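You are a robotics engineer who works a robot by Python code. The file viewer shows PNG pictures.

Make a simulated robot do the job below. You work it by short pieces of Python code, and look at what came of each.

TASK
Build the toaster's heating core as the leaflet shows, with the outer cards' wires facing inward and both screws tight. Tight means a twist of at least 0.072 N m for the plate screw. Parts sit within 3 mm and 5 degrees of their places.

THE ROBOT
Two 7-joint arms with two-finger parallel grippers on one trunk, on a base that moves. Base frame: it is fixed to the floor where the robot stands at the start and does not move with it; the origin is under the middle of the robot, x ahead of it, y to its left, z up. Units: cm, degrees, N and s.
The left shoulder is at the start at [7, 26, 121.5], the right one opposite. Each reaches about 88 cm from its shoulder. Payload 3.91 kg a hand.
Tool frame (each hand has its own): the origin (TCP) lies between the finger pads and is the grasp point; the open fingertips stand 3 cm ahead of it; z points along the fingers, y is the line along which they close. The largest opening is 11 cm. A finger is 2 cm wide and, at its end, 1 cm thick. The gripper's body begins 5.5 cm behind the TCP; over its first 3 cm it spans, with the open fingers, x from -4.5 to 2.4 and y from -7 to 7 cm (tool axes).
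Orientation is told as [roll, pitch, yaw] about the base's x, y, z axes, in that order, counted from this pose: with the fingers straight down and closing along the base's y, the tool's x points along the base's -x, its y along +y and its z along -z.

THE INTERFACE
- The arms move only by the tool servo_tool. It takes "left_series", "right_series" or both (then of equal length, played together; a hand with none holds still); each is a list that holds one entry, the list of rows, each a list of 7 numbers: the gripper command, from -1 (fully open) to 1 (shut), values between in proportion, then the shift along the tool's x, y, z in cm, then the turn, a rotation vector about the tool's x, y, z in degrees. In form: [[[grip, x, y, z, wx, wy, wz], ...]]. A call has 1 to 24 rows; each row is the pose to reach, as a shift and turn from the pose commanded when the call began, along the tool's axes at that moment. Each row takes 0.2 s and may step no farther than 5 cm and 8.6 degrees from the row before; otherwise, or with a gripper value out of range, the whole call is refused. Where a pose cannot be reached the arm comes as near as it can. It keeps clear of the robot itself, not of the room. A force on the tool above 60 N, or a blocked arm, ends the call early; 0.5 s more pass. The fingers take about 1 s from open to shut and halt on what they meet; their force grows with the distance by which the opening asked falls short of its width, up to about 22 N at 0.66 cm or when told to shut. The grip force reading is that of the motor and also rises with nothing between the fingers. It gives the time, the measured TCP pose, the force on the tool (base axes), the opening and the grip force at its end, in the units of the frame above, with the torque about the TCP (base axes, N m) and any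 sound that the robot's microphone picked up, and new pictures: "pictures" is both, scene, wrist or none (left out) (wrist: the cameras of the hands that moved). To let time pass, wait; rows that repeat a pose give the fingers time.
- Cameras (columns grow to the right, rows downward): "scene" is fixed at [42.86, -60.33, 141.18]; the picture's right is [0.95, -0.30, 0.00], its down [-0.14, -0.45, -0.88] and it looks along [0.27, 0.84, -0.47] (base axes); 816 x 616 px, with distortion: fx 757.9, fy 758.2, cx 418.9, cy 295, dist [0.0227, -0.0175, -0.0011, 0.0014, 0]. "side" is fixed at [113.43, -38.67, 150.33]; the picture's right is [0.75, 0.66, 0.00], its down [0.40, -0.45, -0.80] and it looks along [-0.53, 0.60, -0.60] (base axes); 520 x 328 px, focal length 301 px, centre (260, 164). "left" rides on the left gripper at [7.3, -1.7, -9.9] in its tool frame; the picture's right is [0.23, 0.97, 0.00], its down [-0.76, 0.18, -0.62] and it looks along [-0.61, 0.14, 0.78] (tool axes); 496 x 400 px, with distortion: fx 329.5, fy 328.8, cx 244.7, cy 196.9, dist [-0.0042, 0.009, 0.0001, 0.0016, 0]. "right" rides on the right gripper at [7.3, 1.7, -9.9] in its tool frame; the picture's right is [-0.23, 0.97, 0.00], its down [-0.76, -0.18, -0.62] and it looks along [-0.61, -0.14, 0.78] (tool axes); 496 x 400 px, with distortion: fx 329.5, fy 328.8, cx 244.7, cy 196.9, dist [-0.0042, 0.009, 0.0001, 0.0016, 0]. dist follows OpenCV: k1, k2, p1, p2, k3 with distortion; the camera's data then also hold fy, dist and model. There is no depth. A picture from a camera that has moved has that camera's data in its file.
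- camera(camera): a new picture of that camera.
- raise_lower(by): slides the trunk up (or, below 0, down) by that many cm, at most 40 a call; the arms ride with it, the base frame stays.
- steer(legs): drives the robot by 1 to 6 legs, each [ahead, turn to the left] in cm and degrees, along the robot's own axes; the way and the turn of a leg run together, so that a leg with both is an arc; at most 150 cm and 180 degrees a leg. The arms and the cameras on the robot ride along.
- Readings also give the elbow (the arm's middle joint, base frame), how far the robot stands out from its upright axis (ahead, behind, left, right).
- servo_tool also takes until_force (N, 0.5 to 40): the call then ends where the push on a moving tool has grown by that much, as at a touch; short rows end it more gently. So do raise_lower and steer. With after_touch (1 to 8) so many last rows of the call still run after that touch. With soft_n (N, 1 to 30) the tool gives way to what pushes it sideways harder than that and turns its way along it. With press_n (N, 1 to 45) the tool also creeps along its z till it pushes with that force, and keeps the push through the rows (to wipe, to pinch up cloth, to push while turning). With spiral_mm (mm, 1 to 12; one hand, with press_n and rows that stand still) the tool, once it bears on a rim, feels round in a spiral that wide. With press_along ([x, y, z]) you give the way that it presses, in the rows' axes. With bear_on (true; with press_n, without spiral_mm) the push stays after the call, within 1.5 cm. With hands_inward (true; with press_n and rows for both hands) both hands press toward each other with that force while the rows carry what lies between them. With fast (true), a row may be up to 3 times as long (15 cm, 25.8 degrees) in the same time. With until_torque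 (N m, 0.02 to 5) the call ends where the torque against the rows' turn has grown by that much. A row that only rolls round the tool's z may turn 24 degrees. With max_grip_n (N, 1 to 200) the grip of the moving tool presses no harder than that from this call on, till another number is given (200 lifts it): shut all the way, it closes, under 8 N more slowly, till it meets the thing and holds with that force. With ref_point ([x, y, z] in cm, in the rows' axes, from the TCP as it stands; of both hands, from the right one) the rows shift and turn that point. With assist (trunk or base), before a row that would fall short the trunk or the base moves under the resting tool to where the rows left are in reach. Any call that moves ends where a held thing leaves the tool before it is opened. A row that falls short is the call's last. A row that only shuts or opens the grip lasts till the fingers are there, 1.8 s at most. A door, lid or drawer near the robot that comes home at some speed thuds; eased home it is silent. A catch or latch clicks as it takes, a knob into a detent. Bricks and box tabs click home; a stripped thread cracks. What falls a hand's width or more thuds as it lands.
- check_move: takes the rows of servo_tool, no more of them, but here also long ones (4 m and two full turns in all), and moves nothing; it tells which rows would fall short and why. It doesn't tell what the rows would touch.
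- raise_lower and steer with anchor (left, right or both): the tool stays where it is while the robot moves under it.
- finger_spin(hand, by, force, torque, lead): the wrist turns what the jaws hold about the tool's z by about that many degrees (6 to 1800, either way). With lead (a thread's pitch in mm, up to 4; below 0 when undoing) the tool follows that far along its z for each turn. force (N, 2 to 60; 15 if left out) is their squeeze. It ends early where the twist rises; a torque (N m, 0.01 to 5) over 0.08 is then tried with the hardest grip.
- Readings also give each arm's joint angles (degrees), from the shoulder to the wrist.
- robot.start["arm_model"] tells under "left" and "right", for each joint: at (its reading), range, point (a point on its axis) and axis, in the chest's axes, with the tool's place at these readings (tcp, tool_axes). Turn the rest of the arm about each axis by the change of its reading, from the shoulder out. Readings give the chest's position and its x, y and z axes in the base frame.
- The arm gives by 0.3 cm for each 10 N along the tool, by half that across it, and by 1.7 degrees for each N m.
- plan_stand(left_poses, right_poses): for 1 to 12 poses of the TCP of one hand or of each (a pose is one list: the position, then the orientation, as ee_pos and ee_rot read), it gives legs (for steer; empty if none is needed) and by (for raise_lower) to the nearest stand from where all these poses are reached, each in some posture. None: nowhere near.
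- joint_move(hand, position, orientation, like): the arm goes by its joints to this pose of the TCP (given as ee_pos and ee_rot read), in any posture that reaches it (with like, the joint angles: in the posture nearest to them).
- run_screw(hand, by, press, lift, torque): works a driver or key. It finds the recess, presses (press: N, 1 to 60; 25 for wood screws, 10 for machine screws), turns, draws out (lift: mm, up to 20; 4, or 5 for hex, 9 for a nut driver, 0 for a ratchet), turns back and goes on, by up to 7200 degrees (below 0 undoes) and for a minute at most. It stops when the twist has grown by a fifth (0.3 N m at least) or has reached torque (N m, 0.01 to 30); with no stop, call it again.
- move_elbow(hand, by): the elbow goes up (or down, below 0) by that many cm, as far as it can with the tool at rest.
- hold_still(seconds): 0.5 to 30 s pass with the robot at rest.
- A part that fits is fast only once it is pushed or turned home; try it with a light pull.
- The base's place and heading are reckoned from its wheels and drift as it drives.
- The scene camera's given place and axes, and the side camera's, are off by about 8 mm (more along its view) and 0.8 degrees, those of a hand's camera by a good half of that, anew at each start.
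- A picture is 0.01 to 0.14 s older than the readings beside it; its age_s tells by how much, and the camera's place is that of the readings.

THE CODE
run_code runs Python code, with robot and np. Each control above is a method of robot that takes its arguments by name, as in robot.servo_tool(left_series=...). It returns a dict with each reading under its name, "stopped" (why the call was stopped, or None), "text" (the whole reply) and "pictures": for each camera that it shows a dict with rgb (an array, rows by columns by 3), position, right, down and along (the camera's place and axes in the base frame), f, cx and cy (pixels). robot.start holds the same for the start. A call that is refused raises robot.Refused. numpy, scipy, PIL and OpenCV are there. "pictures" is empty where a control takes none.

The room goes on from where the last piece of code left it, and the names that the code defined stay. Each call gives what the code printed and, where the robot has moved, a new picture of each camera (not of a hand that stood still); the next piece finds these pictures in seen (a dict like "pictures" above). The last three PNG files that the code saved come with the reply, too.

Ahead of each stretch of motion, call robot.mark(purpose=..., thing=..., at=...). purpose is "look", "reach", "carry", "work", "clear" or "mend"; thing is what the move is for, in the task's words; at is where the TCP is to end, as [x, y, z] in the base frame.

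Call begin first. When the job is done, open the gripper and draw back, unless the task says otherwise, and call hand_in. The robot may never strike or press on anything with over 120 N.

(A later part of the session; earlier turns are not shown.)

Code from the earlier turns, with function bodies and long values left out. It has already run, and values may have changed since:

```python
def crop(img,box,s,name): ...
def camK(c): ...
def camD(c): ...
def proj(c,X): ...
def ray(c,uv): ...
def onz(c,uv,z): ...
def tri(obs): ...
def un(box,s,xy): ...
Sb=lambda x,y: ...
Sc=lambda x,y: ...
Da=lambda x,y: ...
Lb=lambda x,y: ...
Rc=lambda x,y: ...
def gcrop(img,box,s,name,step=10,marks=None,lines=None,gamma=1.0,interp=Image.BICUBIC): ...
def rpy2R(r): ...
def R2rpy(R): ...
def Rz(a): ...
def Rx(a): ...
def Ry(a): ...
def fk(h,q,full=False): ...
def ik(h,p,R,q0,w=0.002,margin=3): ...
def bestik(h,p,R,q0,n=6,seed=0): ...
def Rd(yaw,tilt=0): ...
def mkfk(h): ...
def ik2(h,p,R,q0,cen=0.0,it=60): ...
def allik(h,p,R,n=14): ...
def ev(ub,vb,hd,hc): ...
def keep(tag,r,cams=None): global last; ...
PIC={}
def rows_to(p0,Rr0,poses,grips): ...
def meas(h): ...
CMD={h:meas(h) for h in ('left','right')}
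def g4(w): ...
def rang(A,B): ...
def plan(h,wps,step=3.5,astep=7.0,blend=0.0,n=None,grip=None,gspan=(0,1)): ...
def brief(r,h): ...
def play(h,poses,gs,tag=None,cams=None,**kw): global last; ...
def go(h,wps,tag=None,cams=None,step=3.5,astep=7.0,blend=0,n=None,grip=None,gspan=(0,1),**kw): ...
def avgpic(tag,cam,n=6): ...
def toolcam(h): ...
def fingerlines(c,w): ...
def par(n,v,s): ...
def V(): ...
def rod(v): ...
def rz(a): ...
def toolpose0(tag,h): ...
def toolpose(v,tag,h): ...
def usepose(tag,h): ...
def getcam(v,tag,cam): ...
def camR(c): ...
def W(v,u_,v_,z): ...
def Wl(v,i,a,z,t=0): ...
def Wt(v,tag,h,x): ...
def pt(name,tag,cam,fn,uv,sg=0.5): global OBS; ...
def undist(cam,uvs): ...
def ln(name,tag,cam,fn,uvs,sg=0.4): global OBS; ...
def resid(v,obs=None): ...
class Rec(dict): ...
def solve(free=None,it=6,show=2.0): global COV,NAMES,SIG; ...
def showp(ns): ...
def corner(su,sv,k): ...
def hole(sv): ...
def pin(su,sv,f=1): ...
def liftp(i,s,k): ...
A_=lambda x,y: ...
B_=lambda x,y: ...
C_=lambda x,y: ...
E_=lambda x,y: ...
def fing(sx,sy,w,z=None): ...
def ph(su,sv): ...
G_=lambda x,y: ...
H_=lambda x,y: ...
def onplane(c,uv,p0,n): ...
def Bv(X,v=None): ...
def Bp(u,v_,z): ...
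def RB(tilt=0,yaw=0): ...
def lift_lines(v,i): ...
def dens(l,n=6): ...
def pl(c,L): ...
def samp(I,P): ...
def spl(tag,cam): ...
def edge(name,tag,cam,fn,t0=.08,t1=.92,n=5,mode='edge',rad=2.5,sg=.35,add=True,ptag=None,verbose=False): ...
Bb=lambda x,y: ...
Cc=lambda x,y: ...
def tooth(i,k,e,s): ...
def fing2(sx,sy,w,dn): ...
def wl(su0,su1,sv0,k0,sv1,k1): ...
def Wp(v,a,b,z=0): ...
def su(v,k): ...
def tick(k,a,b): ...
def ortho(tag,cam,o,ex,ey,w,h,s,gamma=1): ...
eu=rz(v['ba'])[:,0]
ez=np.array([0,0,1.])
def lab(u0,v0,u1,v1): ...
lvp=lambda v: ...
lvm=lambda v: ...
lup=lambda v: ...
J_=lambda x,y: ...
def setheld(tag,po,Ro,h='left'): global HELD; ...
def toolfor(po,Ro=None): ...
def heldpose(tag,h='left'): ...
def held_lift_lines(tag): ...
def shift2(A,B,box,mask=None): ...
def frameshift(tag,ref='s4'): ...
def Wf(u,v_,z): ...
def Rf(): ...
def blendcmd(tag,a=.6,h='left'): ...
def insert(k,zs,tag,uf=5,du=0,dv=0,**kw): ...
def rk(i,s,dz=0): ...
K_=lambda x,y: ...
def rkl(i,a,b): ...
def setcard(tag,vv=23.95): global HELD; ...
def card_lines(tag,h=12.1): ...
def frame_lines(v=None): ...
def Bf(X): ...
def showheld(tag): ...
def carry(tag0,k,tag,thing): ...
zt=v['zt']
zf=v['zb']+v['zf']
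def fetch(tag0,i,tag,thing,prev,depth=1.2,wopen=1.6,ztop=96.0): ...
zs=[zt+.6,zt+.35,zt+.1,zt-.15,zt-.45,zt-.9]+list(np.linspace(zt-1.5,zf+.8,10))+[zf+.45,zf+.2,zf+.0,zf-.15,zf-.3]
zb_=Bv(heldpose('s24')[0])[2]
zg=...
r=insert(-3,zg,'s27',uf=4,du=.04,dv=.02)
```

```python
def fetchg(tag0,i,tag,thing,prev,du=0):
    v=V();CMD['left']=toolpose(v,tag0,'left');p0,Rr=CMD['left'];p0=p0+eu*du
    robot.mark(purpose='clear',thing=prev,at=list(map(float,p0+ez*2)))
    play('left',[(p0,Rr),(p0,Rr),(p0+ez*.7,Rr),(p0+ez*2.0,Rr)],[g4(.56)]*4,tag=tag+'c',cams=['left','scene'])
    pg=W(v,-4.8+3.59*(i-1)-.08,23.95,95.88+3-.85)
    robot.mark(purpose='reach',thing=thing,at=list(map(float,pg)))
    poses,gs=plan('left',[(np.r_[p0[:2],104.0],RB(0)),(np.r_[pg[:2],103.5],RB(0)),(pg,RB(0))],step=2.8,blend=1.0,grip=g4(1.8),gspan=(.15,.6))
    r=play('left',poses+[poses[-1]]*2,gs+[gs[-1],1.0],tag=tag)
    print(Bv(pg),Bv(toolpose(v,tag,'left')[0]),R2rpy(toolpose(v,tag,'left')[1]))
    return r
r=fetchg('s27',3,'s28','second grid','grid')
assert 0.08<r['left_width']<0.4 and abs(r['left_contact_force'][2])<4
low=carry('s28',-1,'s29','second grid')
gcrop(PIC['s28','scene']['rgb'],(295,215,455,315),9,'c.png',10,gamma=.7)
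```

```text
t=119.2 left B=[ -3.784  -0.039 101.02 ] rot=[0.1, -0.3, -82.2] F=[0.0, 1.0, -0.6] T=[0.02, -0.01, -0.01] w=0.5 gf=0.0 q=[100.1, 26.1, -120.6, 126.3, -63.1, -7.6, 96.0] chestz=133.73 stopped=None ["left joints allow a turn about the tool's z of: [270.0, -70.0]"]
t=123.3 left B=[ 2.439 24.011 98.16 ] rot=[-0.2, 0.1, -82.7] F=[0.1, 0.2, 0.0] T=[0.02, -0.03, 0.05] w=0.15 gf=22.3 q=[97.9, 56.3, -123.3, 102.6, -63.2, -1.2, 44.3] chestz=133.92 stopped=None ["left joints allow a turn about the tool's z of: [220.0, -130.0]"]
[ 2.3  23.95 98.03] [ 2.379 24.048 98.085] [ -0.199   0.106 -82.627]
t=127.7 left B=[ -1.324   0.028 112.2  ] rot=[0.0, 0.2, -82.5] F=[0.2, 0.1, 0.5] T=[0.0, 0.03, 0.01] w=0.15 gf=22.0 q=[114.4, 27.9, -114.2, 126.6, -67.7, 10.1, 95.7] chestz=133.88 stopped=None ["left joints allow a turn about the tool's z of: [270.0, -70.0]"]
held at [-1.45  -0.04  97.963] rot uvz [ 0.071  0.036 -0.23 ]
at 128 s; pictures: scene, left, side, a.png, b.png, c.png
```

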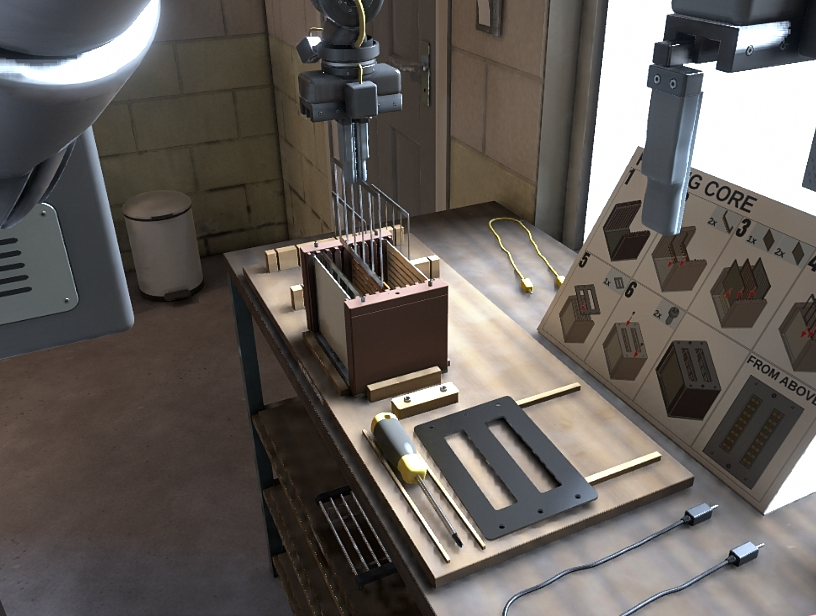

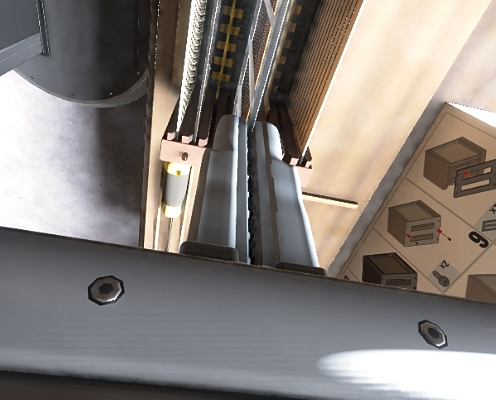

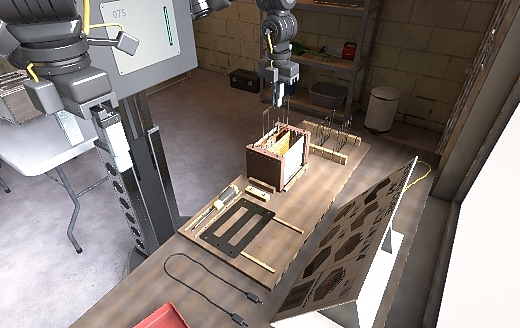

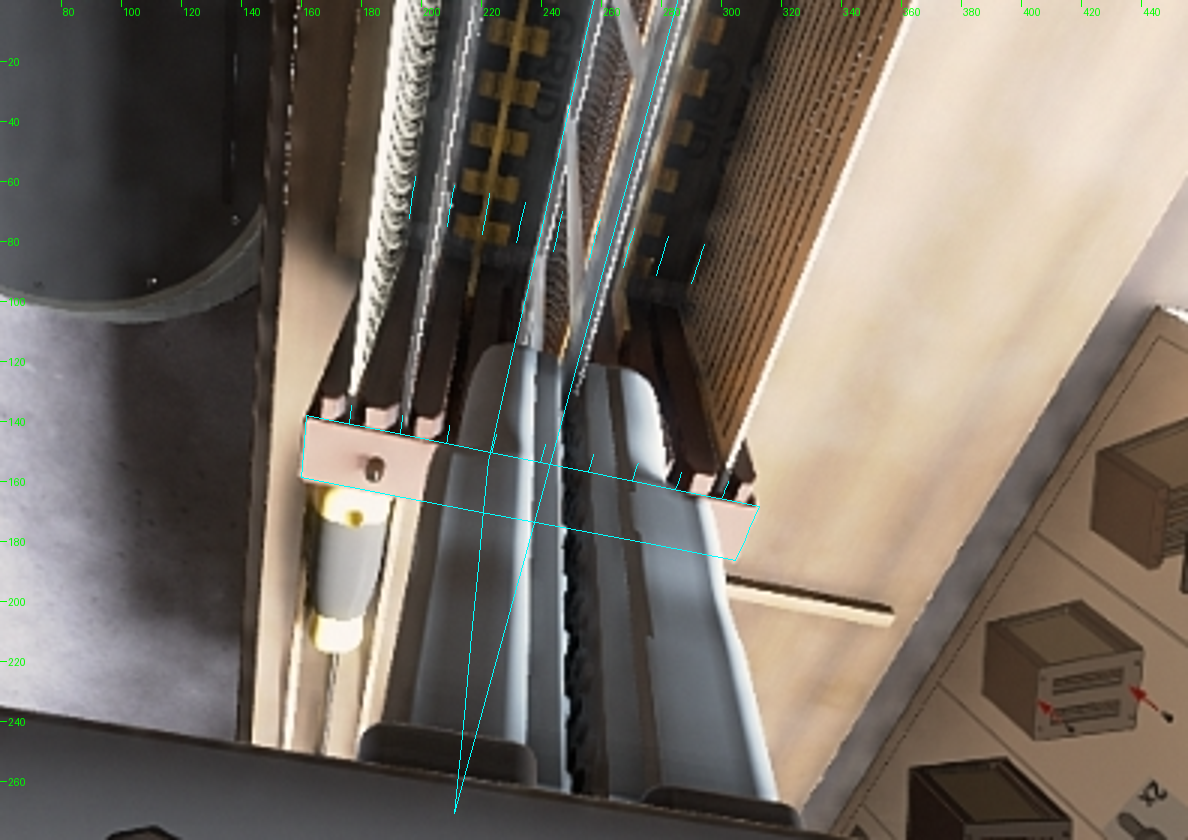

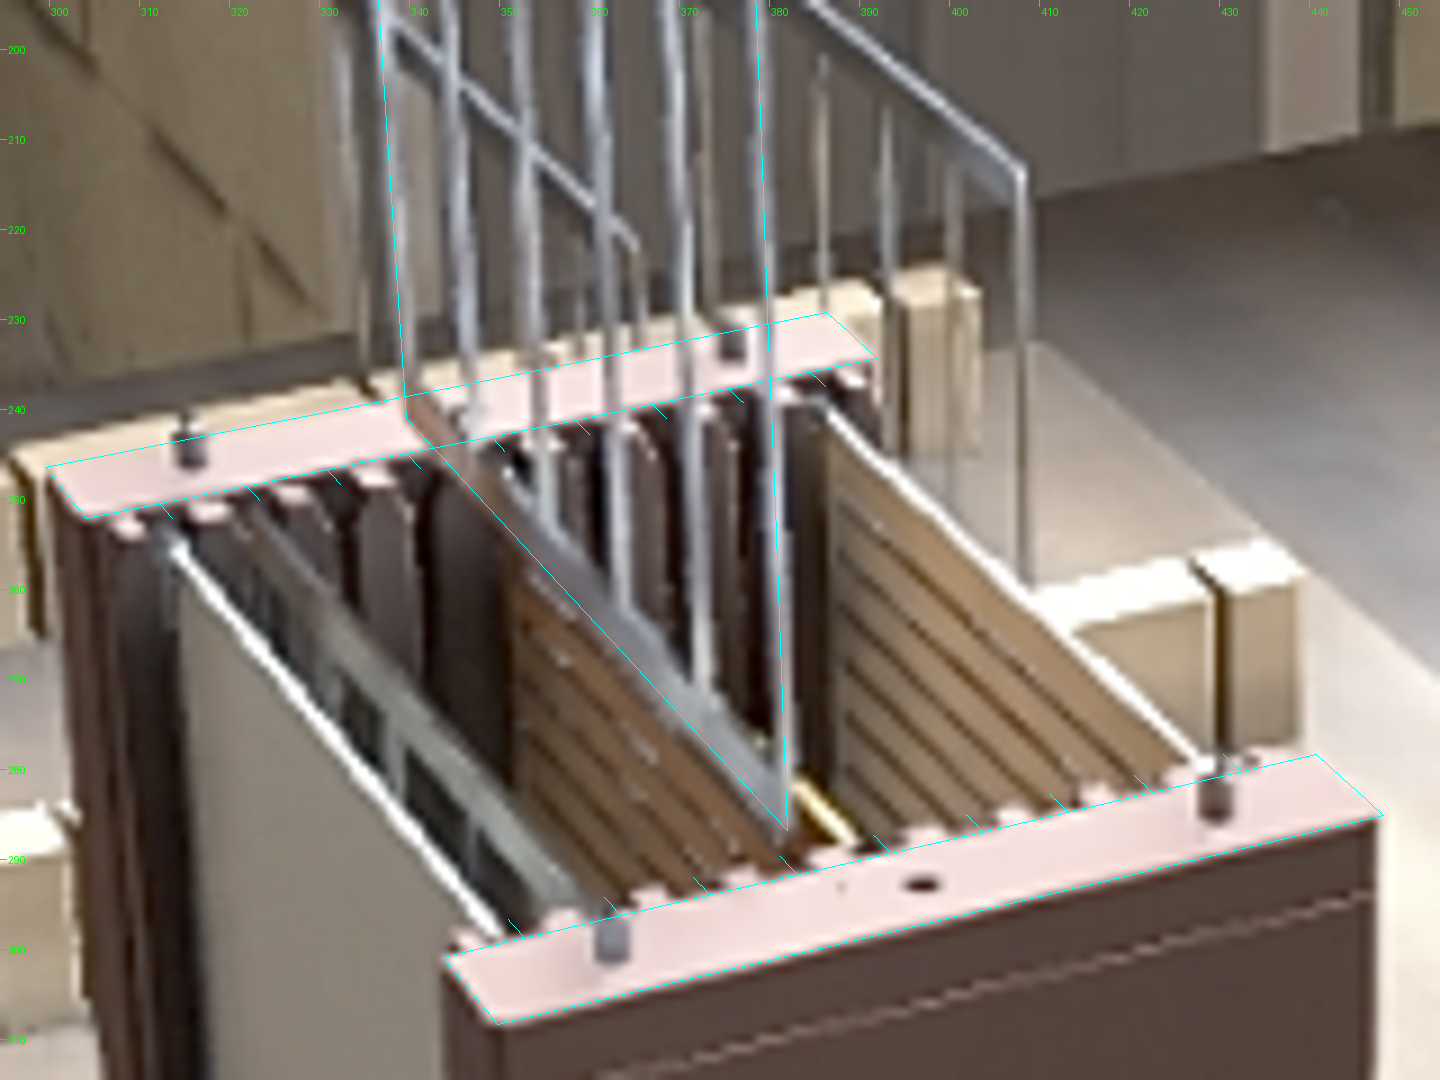

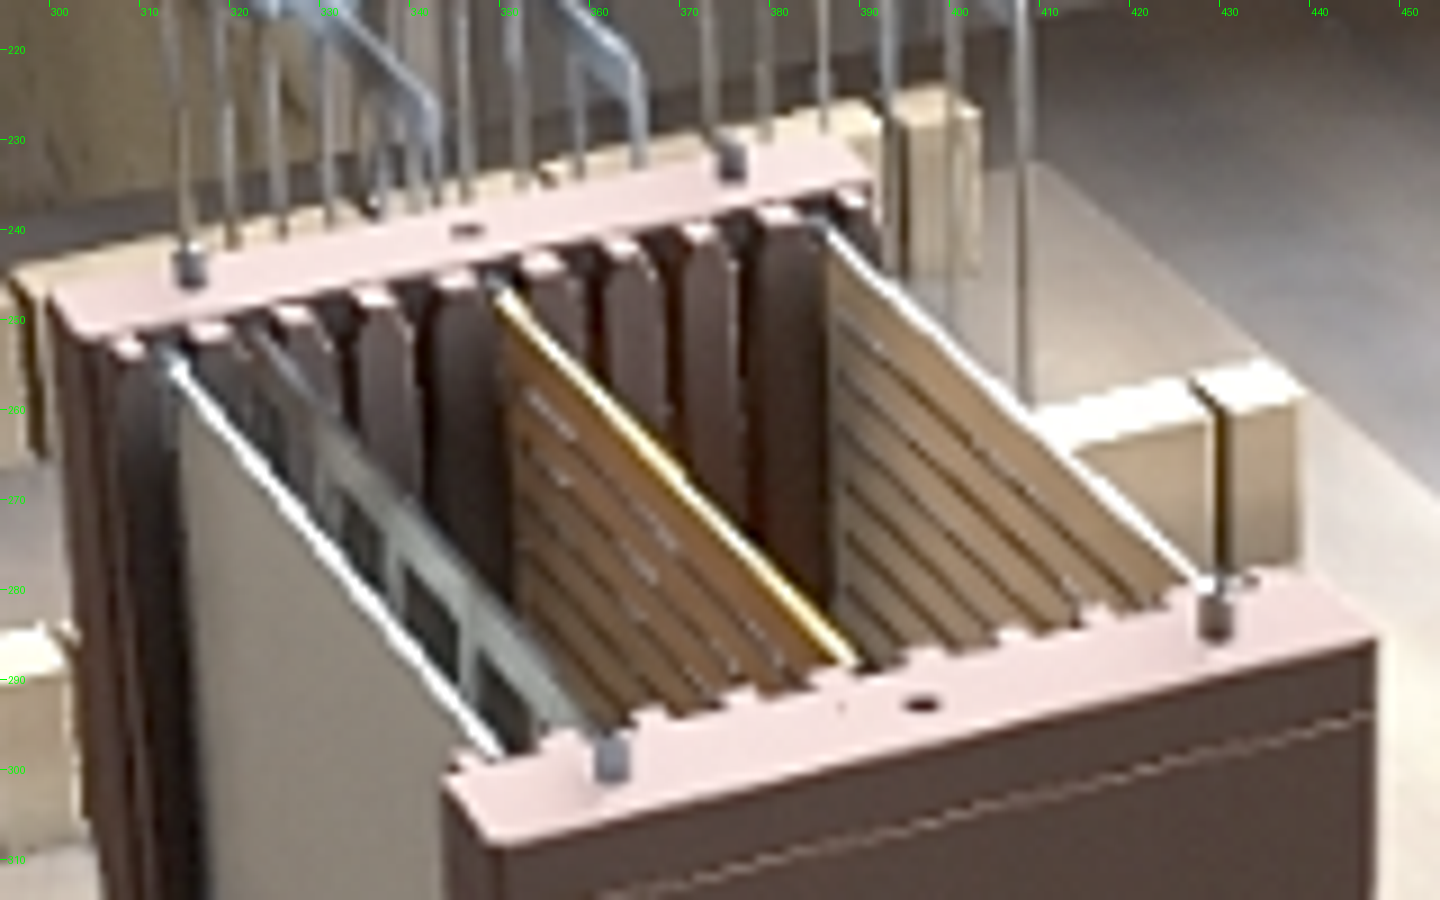

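```python
frameshift('s28')
FO=np.array([.03,-.09,.05])
blendcmd('s29',.6)
r=insert(-1,zg,'s30',uf=4,du=-.04,dv=.02)
zb_=Bv(heldpose('s30')[0])[2]
assert abs(zb_-84.85)<.2, zb_
r=fetchg('s30',4,'s31','third grid','second grid',du=-.04)
assert 0.08<r['left_width']<0.4 and abs(r['left_contact_force'][2])<4
low=carry('s31',1,'s32','third grid')
frameshift('s31')
```

```text
s28 (388, 288, 405, 297) px [0.74 0.17] cc 0.98 duv [ 0.064 -0.079]
s28 (342, 294, 372, 314) px [0.6  0.18] cc 0.955 duv [ 0.049 -0.073]
s28 (424, 281, 450, 294) px [0.61 0.25] cc 0.999 duv [ 0.038 -0.093]
s28 (338, 237, 356, 244) px [0.36 0.01] cc 0.962 duv [ 0.044 -0.027]
s28 (298, 241, 324, 258) px [ 0.09 -0.57] cc 0.875 duv [0.069 0.172]
t=135.1 left B=[-1.389  0.067 99.05 ] rot=[0.0, 0.1, -82.5] F=[-0.1, -0.4, -0.4] T=[-0.05, 0.0, 0.0] w=0.15 gf=22.0 q=[97.5, 25.8, -120.5, 119.5, -62.9, -7.1, 89.9] chestz=133.6 stopped=stopped in row 24 (left hand): the force on the tool changed by as much as was asked; the commanded pose now lies on the row's line, as far along as the tool got ["left joints allow a turn about the tool's z of: [260.0, -80.0]", "stopped in row 24 (left hand): the force on the tool changed by as much as was asked; the commanded pose now lies on the row's line, as far along as the tool got"]
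held at [-1.399  0.013 84.812] rot uvz [ 0.03  -0.046 -0.088]
t=136.7 left B=[ -1.323   0.189 101.21 ] rot=[0.0, 0.1, -82.5] F=[-1.1, -0.7, -0.5] T=[0.0, 0.03, -0.02] w=0.48 gf=0.1 q=[99.9, 26.4, -119.2, 121.4, -64.3, -4.9, 91.3] chestz=133.6 stopped=None ["left joints allow a turn about the tool's z of: [260.0, -80.0]"]
t=140.7 left B=[ 5.912 23.882 98.08 ] rot=[0.4, 0.1, -82.5] F=[-0.5, 0.7, 0.4] T=[-0.06, 0.0, 0.03] w=0.13 gf=21.6 q=[98.3, 52.1, -124.3, 95.5, -61.8, 2.2, 42.4] chestz=133.64 stopped=None ["left joints allow a turn about the tool's z of: [220.0, -130.0]"]
[ 5.89 23.95 98.03] [ 5.881 23.903 98.092] [  0.455   0.153 -82.374]
t=145.1 left B=[  1.481   0.109 112.31 ] rot=[0.0, 0.0, -82.3] F=[0.5, 0.6, -1.2] T=[0.01, 0.01, -0.04] w=0.13 gf=21.8 q=[112.4, 28.1, -112.3, 120.0, -70.5, 11.5, 90.0] chestz=133.86 stopped=None ["left joints allow a turn about the tool's z of: [260.0, -80.0]"]
held at [ 1.384  0.13  98.063] rot uvz [-0.164  0.041  0.121]
s31 (388, 288, 405, 297) px [0.72 0.16] cc 0.979 duv [ 0.062 -0.078]
s31 (342, 294, 372, 314) px [0.59 0.14] cc 0.956 duv [ 0.05  -0.064]
s31 (424, 281, 450, 294) px [0.6  0.24] cc 0.999 duv [ 0.039 -0.091]
s31 (338, 237, 356, 244) px [ 0.36 -0.14] cc 0.903 duv [0.061 0.021]
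s31 (298, 241, 324, 258) px [ 0.03 -0.67] cc 0.867 duv [0.073 0.206]
at 145 s; pictures: scene, left, side, a.png, b.png
```

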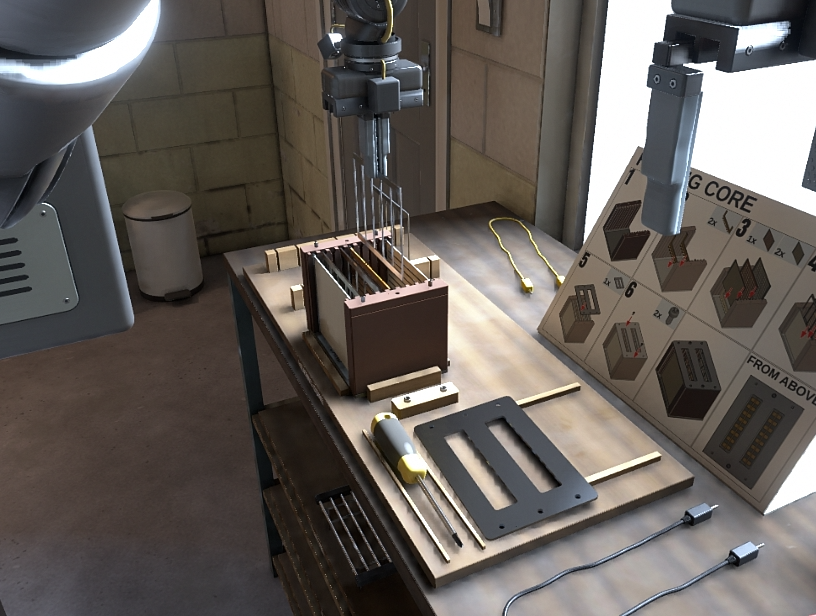

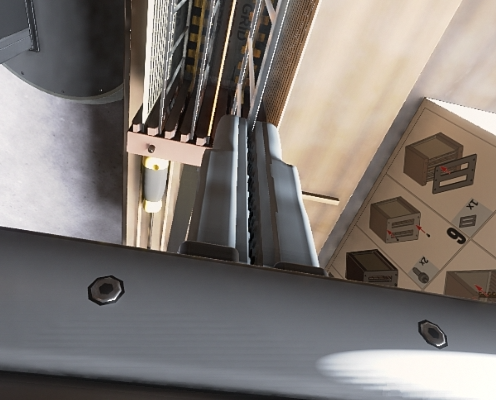

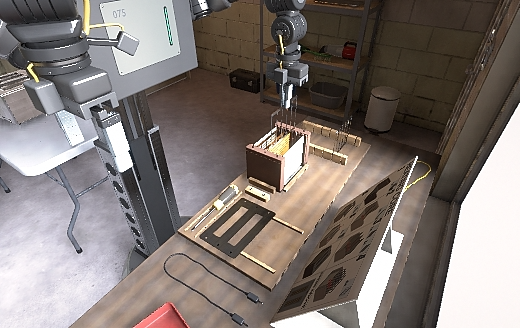

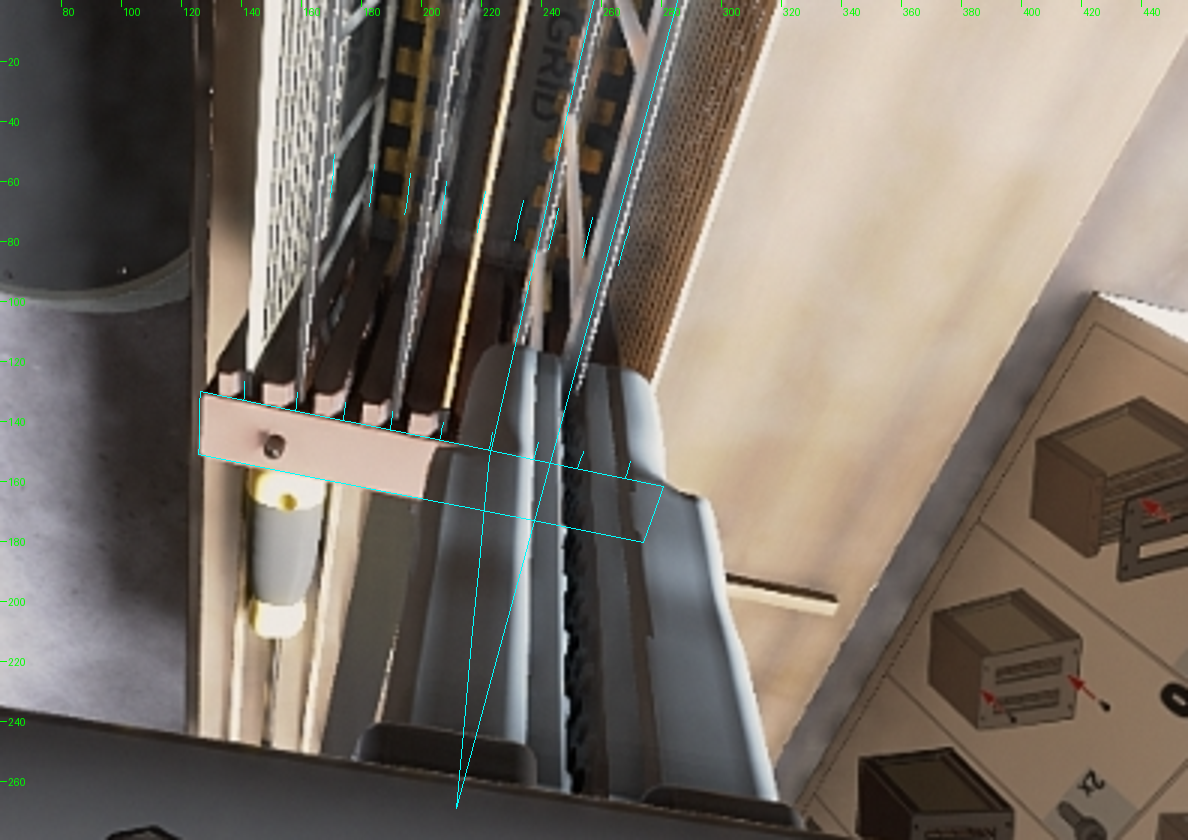

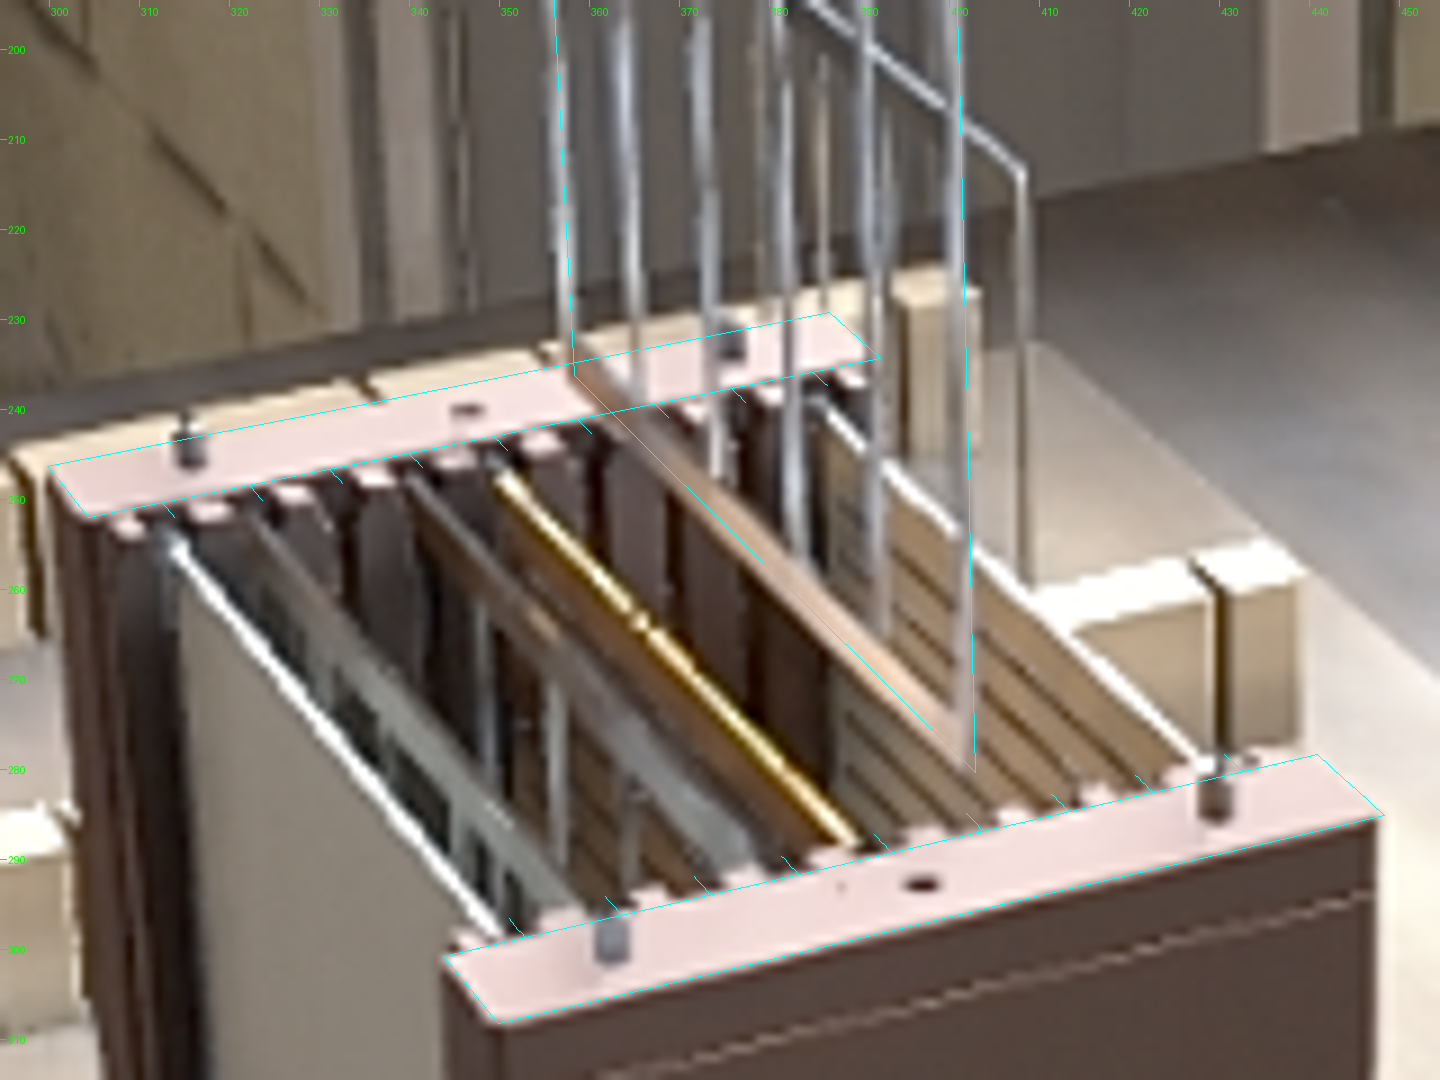

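```python
blendcmd('s32',.7)
r=insert(1,zg,'s33',uf=4,du=.04,dv=.0)
zb_=Bv(heldpose('s33')[0])[2]
assert abs(zb_-84.85)<.2, zb_
r=fetchg('s33',6,'s34','fourth grid','third grid',du=.03)
assert 0.08<r['left_width']<0.4 and abs(r['left_contact_force'][2])<4
low=carry('s34',3,'s35','fourth grid')
frameshift('s34')
```

```text
t=152.6 left B=[ 1.474 -0.173 99.05 ] rot=[0.1, 0.0, -82.3] F=[-0.4, 1.2, 0.5] T=[0.02, -0.02, -0.01] w=0.13 gf=21.9 q=[97.4, 25.2, -119.9, 113.3, -62.8, -4.0, 85.4] chestz=133.69 stopped=stopped in row 24 (left hand): the force on the tool changed by as much as was asked; the commanded pose now lies on the row's line, as far along as the tool got ["left joints allow a turn about the tool's z of: [260.0, -90.0]", "stopped in row 24 (left hand): the force on the tool changed by as much as was asked; the commanded pose now lies on the row's line, as far along as the tool got"]
held at [ 1.446 -0.084 84.795] rot uvz [-0.108 -0.017  0.09 ]
t=154.3 left B=[  1.413  -0.104 101.04 ] rot=[0.0, 0.0, -82.3] F=[-0.7, -0.6, 0.2] T=[-0.02, -0.02, -0.01] w=0.46 gf=0.1 q=[99.6, 25.8, -118.7, 115.0, -64.2, -2.2, 86.5] chestz=133.7 stopped=None ["left joints allow a turn about the tool's z of: [260.0, -80.0]"]
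t=158.4 left B=[13.037 23.974 98.27 ] rot=[-0.1, 0.3, -82.4] F=[0.0, -0.3, -0.5] T=[-0.02, 0.0, -0.04] w=0.16 gf=21.8 q=[95.9, 42.4, -123.2, 75.7, -62.7, 11.0, 34.7] chestz=133.31 stopped=None ["left joints allow a turn about the tool's z of: [210.0, -150.0]"]
[13.07 23.95 98.03] [13.006 23.982 98.18 ] [ -0.056   0.3   -82.326]
t=162.8 left B=[  4.023   0.033 112.6  ] rot=[-0.1, 0.4, -82.3] F=[-0.4, 0.5, -1.3] T=[-0.01, 0.01, 0.04] w=0.16 gf=22.2 q=[114.1, 26.0, -116.0, 113.9, -68.1, 13.8, 85.5] chestz=133.63 stopped=None ["left joints allow a turn about the tool's z of: [260.0, -80.0]"]
held at [ 3.976  0.11  98.143] rot uvz [0.101 0.08  0.09 ]
s34 (388, 288, 405, 297) px [-0.02  0.36] cc 0.967 duv [-0.04  -0.085]
s34 (342, 294, 372, 314) px [-0.52  0.45] cc 0.96 duv [-0.096 -0.076]
s34 (424, 281, 450, 294) px [-0.33  0.47] cc 0.999 duv [-0.093 -0.094]
s34 (338, 237, 356, 244) px [-0.48 -0.04] cc 0.866 duv [-0.055  0.043]
s34 (298, 241, 324, 258) px [-0.83 -0.3 ] cc 0.898 duv [-0.072  0.146]
at 163 s; pictures: scene, left, side, a.png, b.png
```

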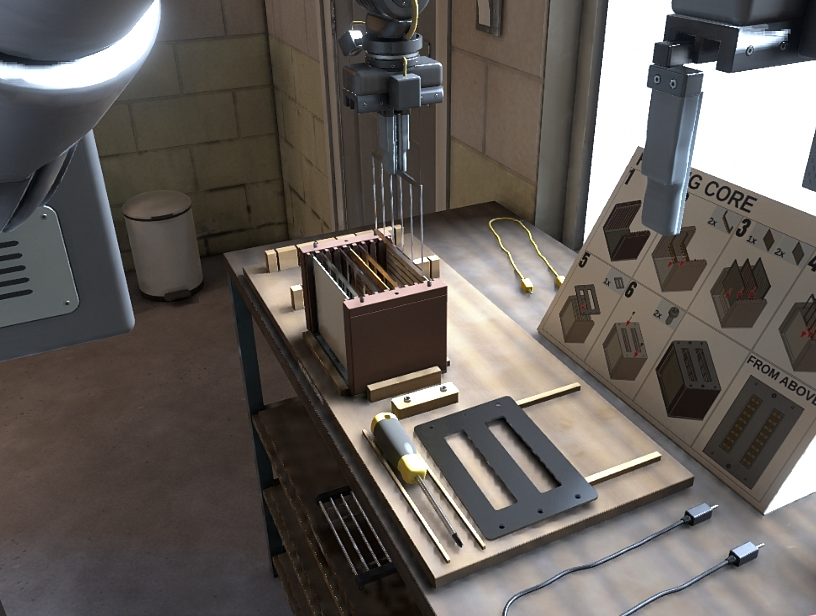

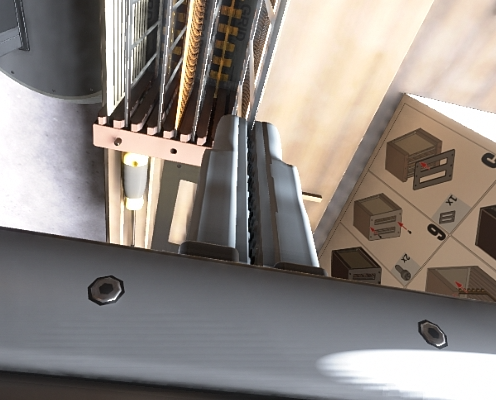

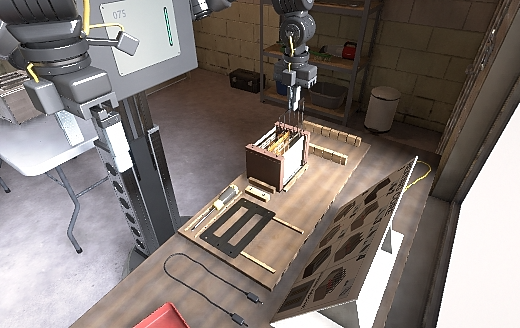

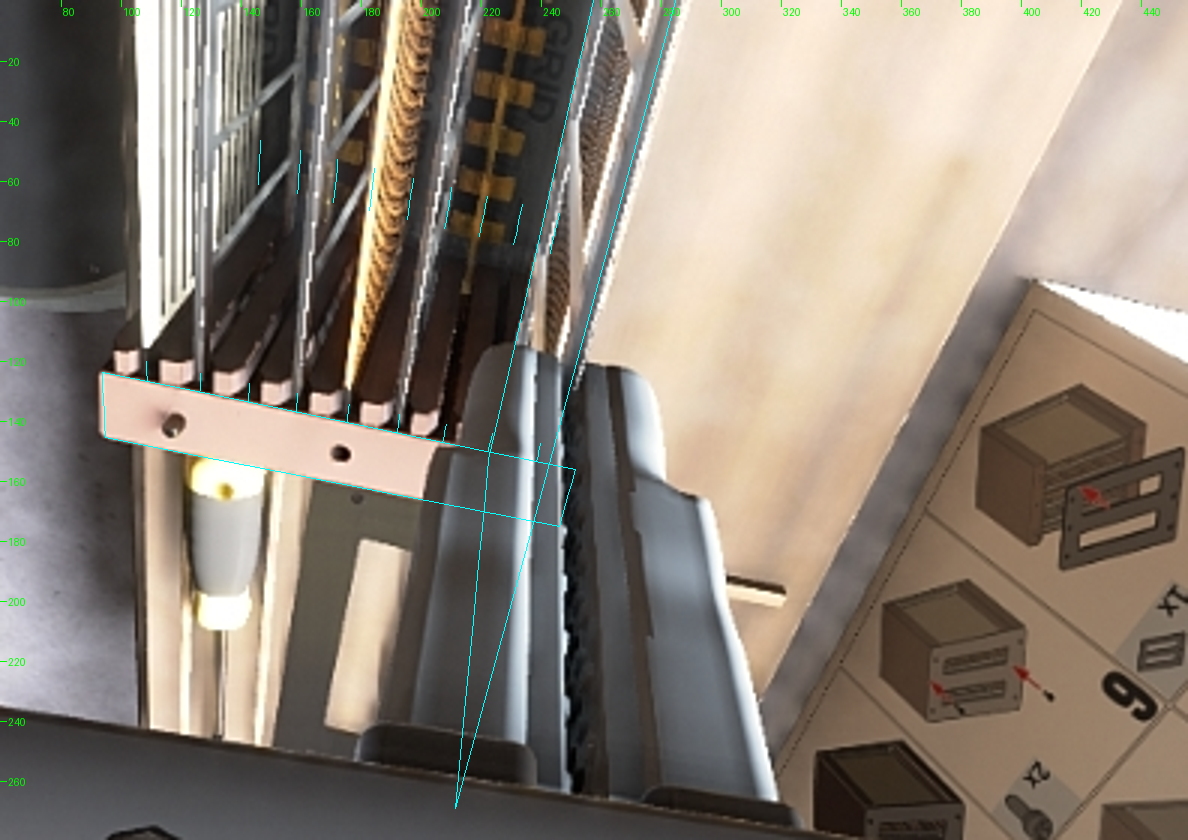

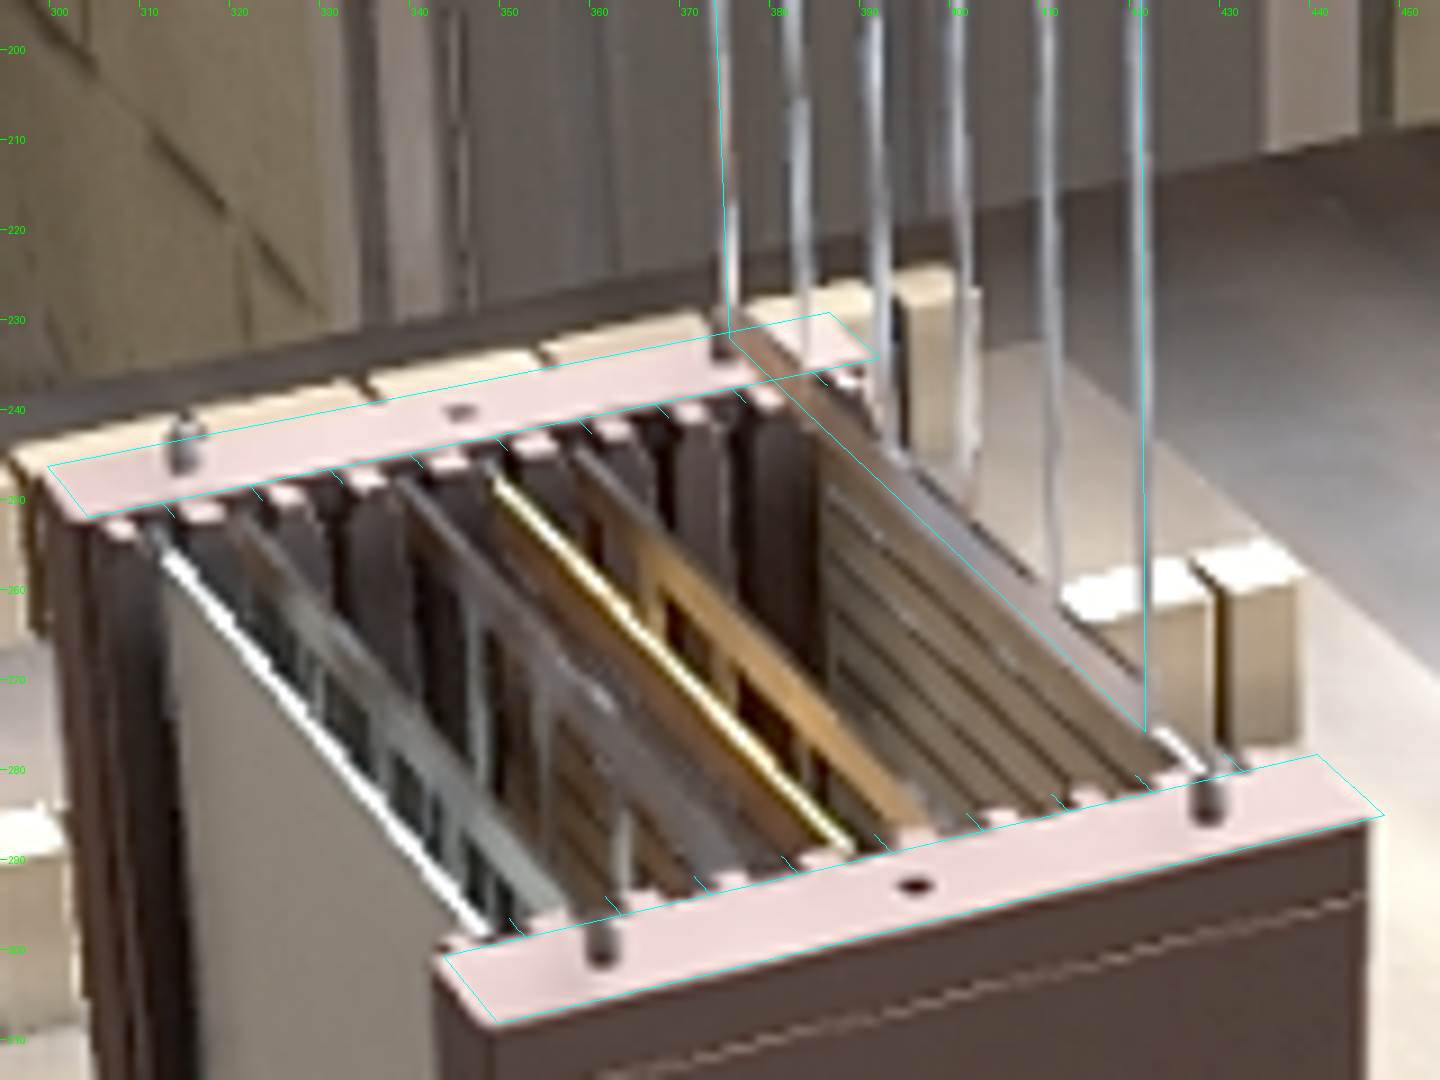

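```python
FO=np.array([-.09,-.09,.03])
blendcmd('s35',.7)
r=insert(3,zg,'s36',uf=4,du=-.04,dv=.01)
gcrop(PIC['s36','scene']['rgb'],(405,385,605,550),7,'a.png',10,gamma=.55)
gcrop(PIC['s36','side']['rgb'],(180,175,310,275),10,'b.png',10,gamma=.8)
gcrop(PIC['s1','right']['rgb'],(160,70,350,230),7,'c.png',10)
```

```text
t=170.0 left B=[ 3.809 -0.14  99.35 ] rot=[0.1, 0.3, -82.4] F=[1.9, 0.4, -0.3] T=[0.01, -0.05, -0.03] w=0.16 gf=21.8 q=[98.5, 23.7, -122.1, 108.3, -60.7, -1.3, 82.0] chestz=133.87 stopped=stopped in row 23 (left hand): the force on the tool changed by as much as was asked; the commanded pose now lies on the row's line, as far along as the tool got ["left joints allow a turn about the tool's z of: [260.0, -90.0]", "stopped in row 23 (left hand): the force on the tool changed by as much as was asked; the commanded pose now lies on the row's line, as far along as the tool got"]
held at [ 3.871 -0.098 84.945] rot uvz [-0.042 -0.079  0.03 ]
at 170 s; pictures: scene, left, side, a.png, b.png, c.png
```

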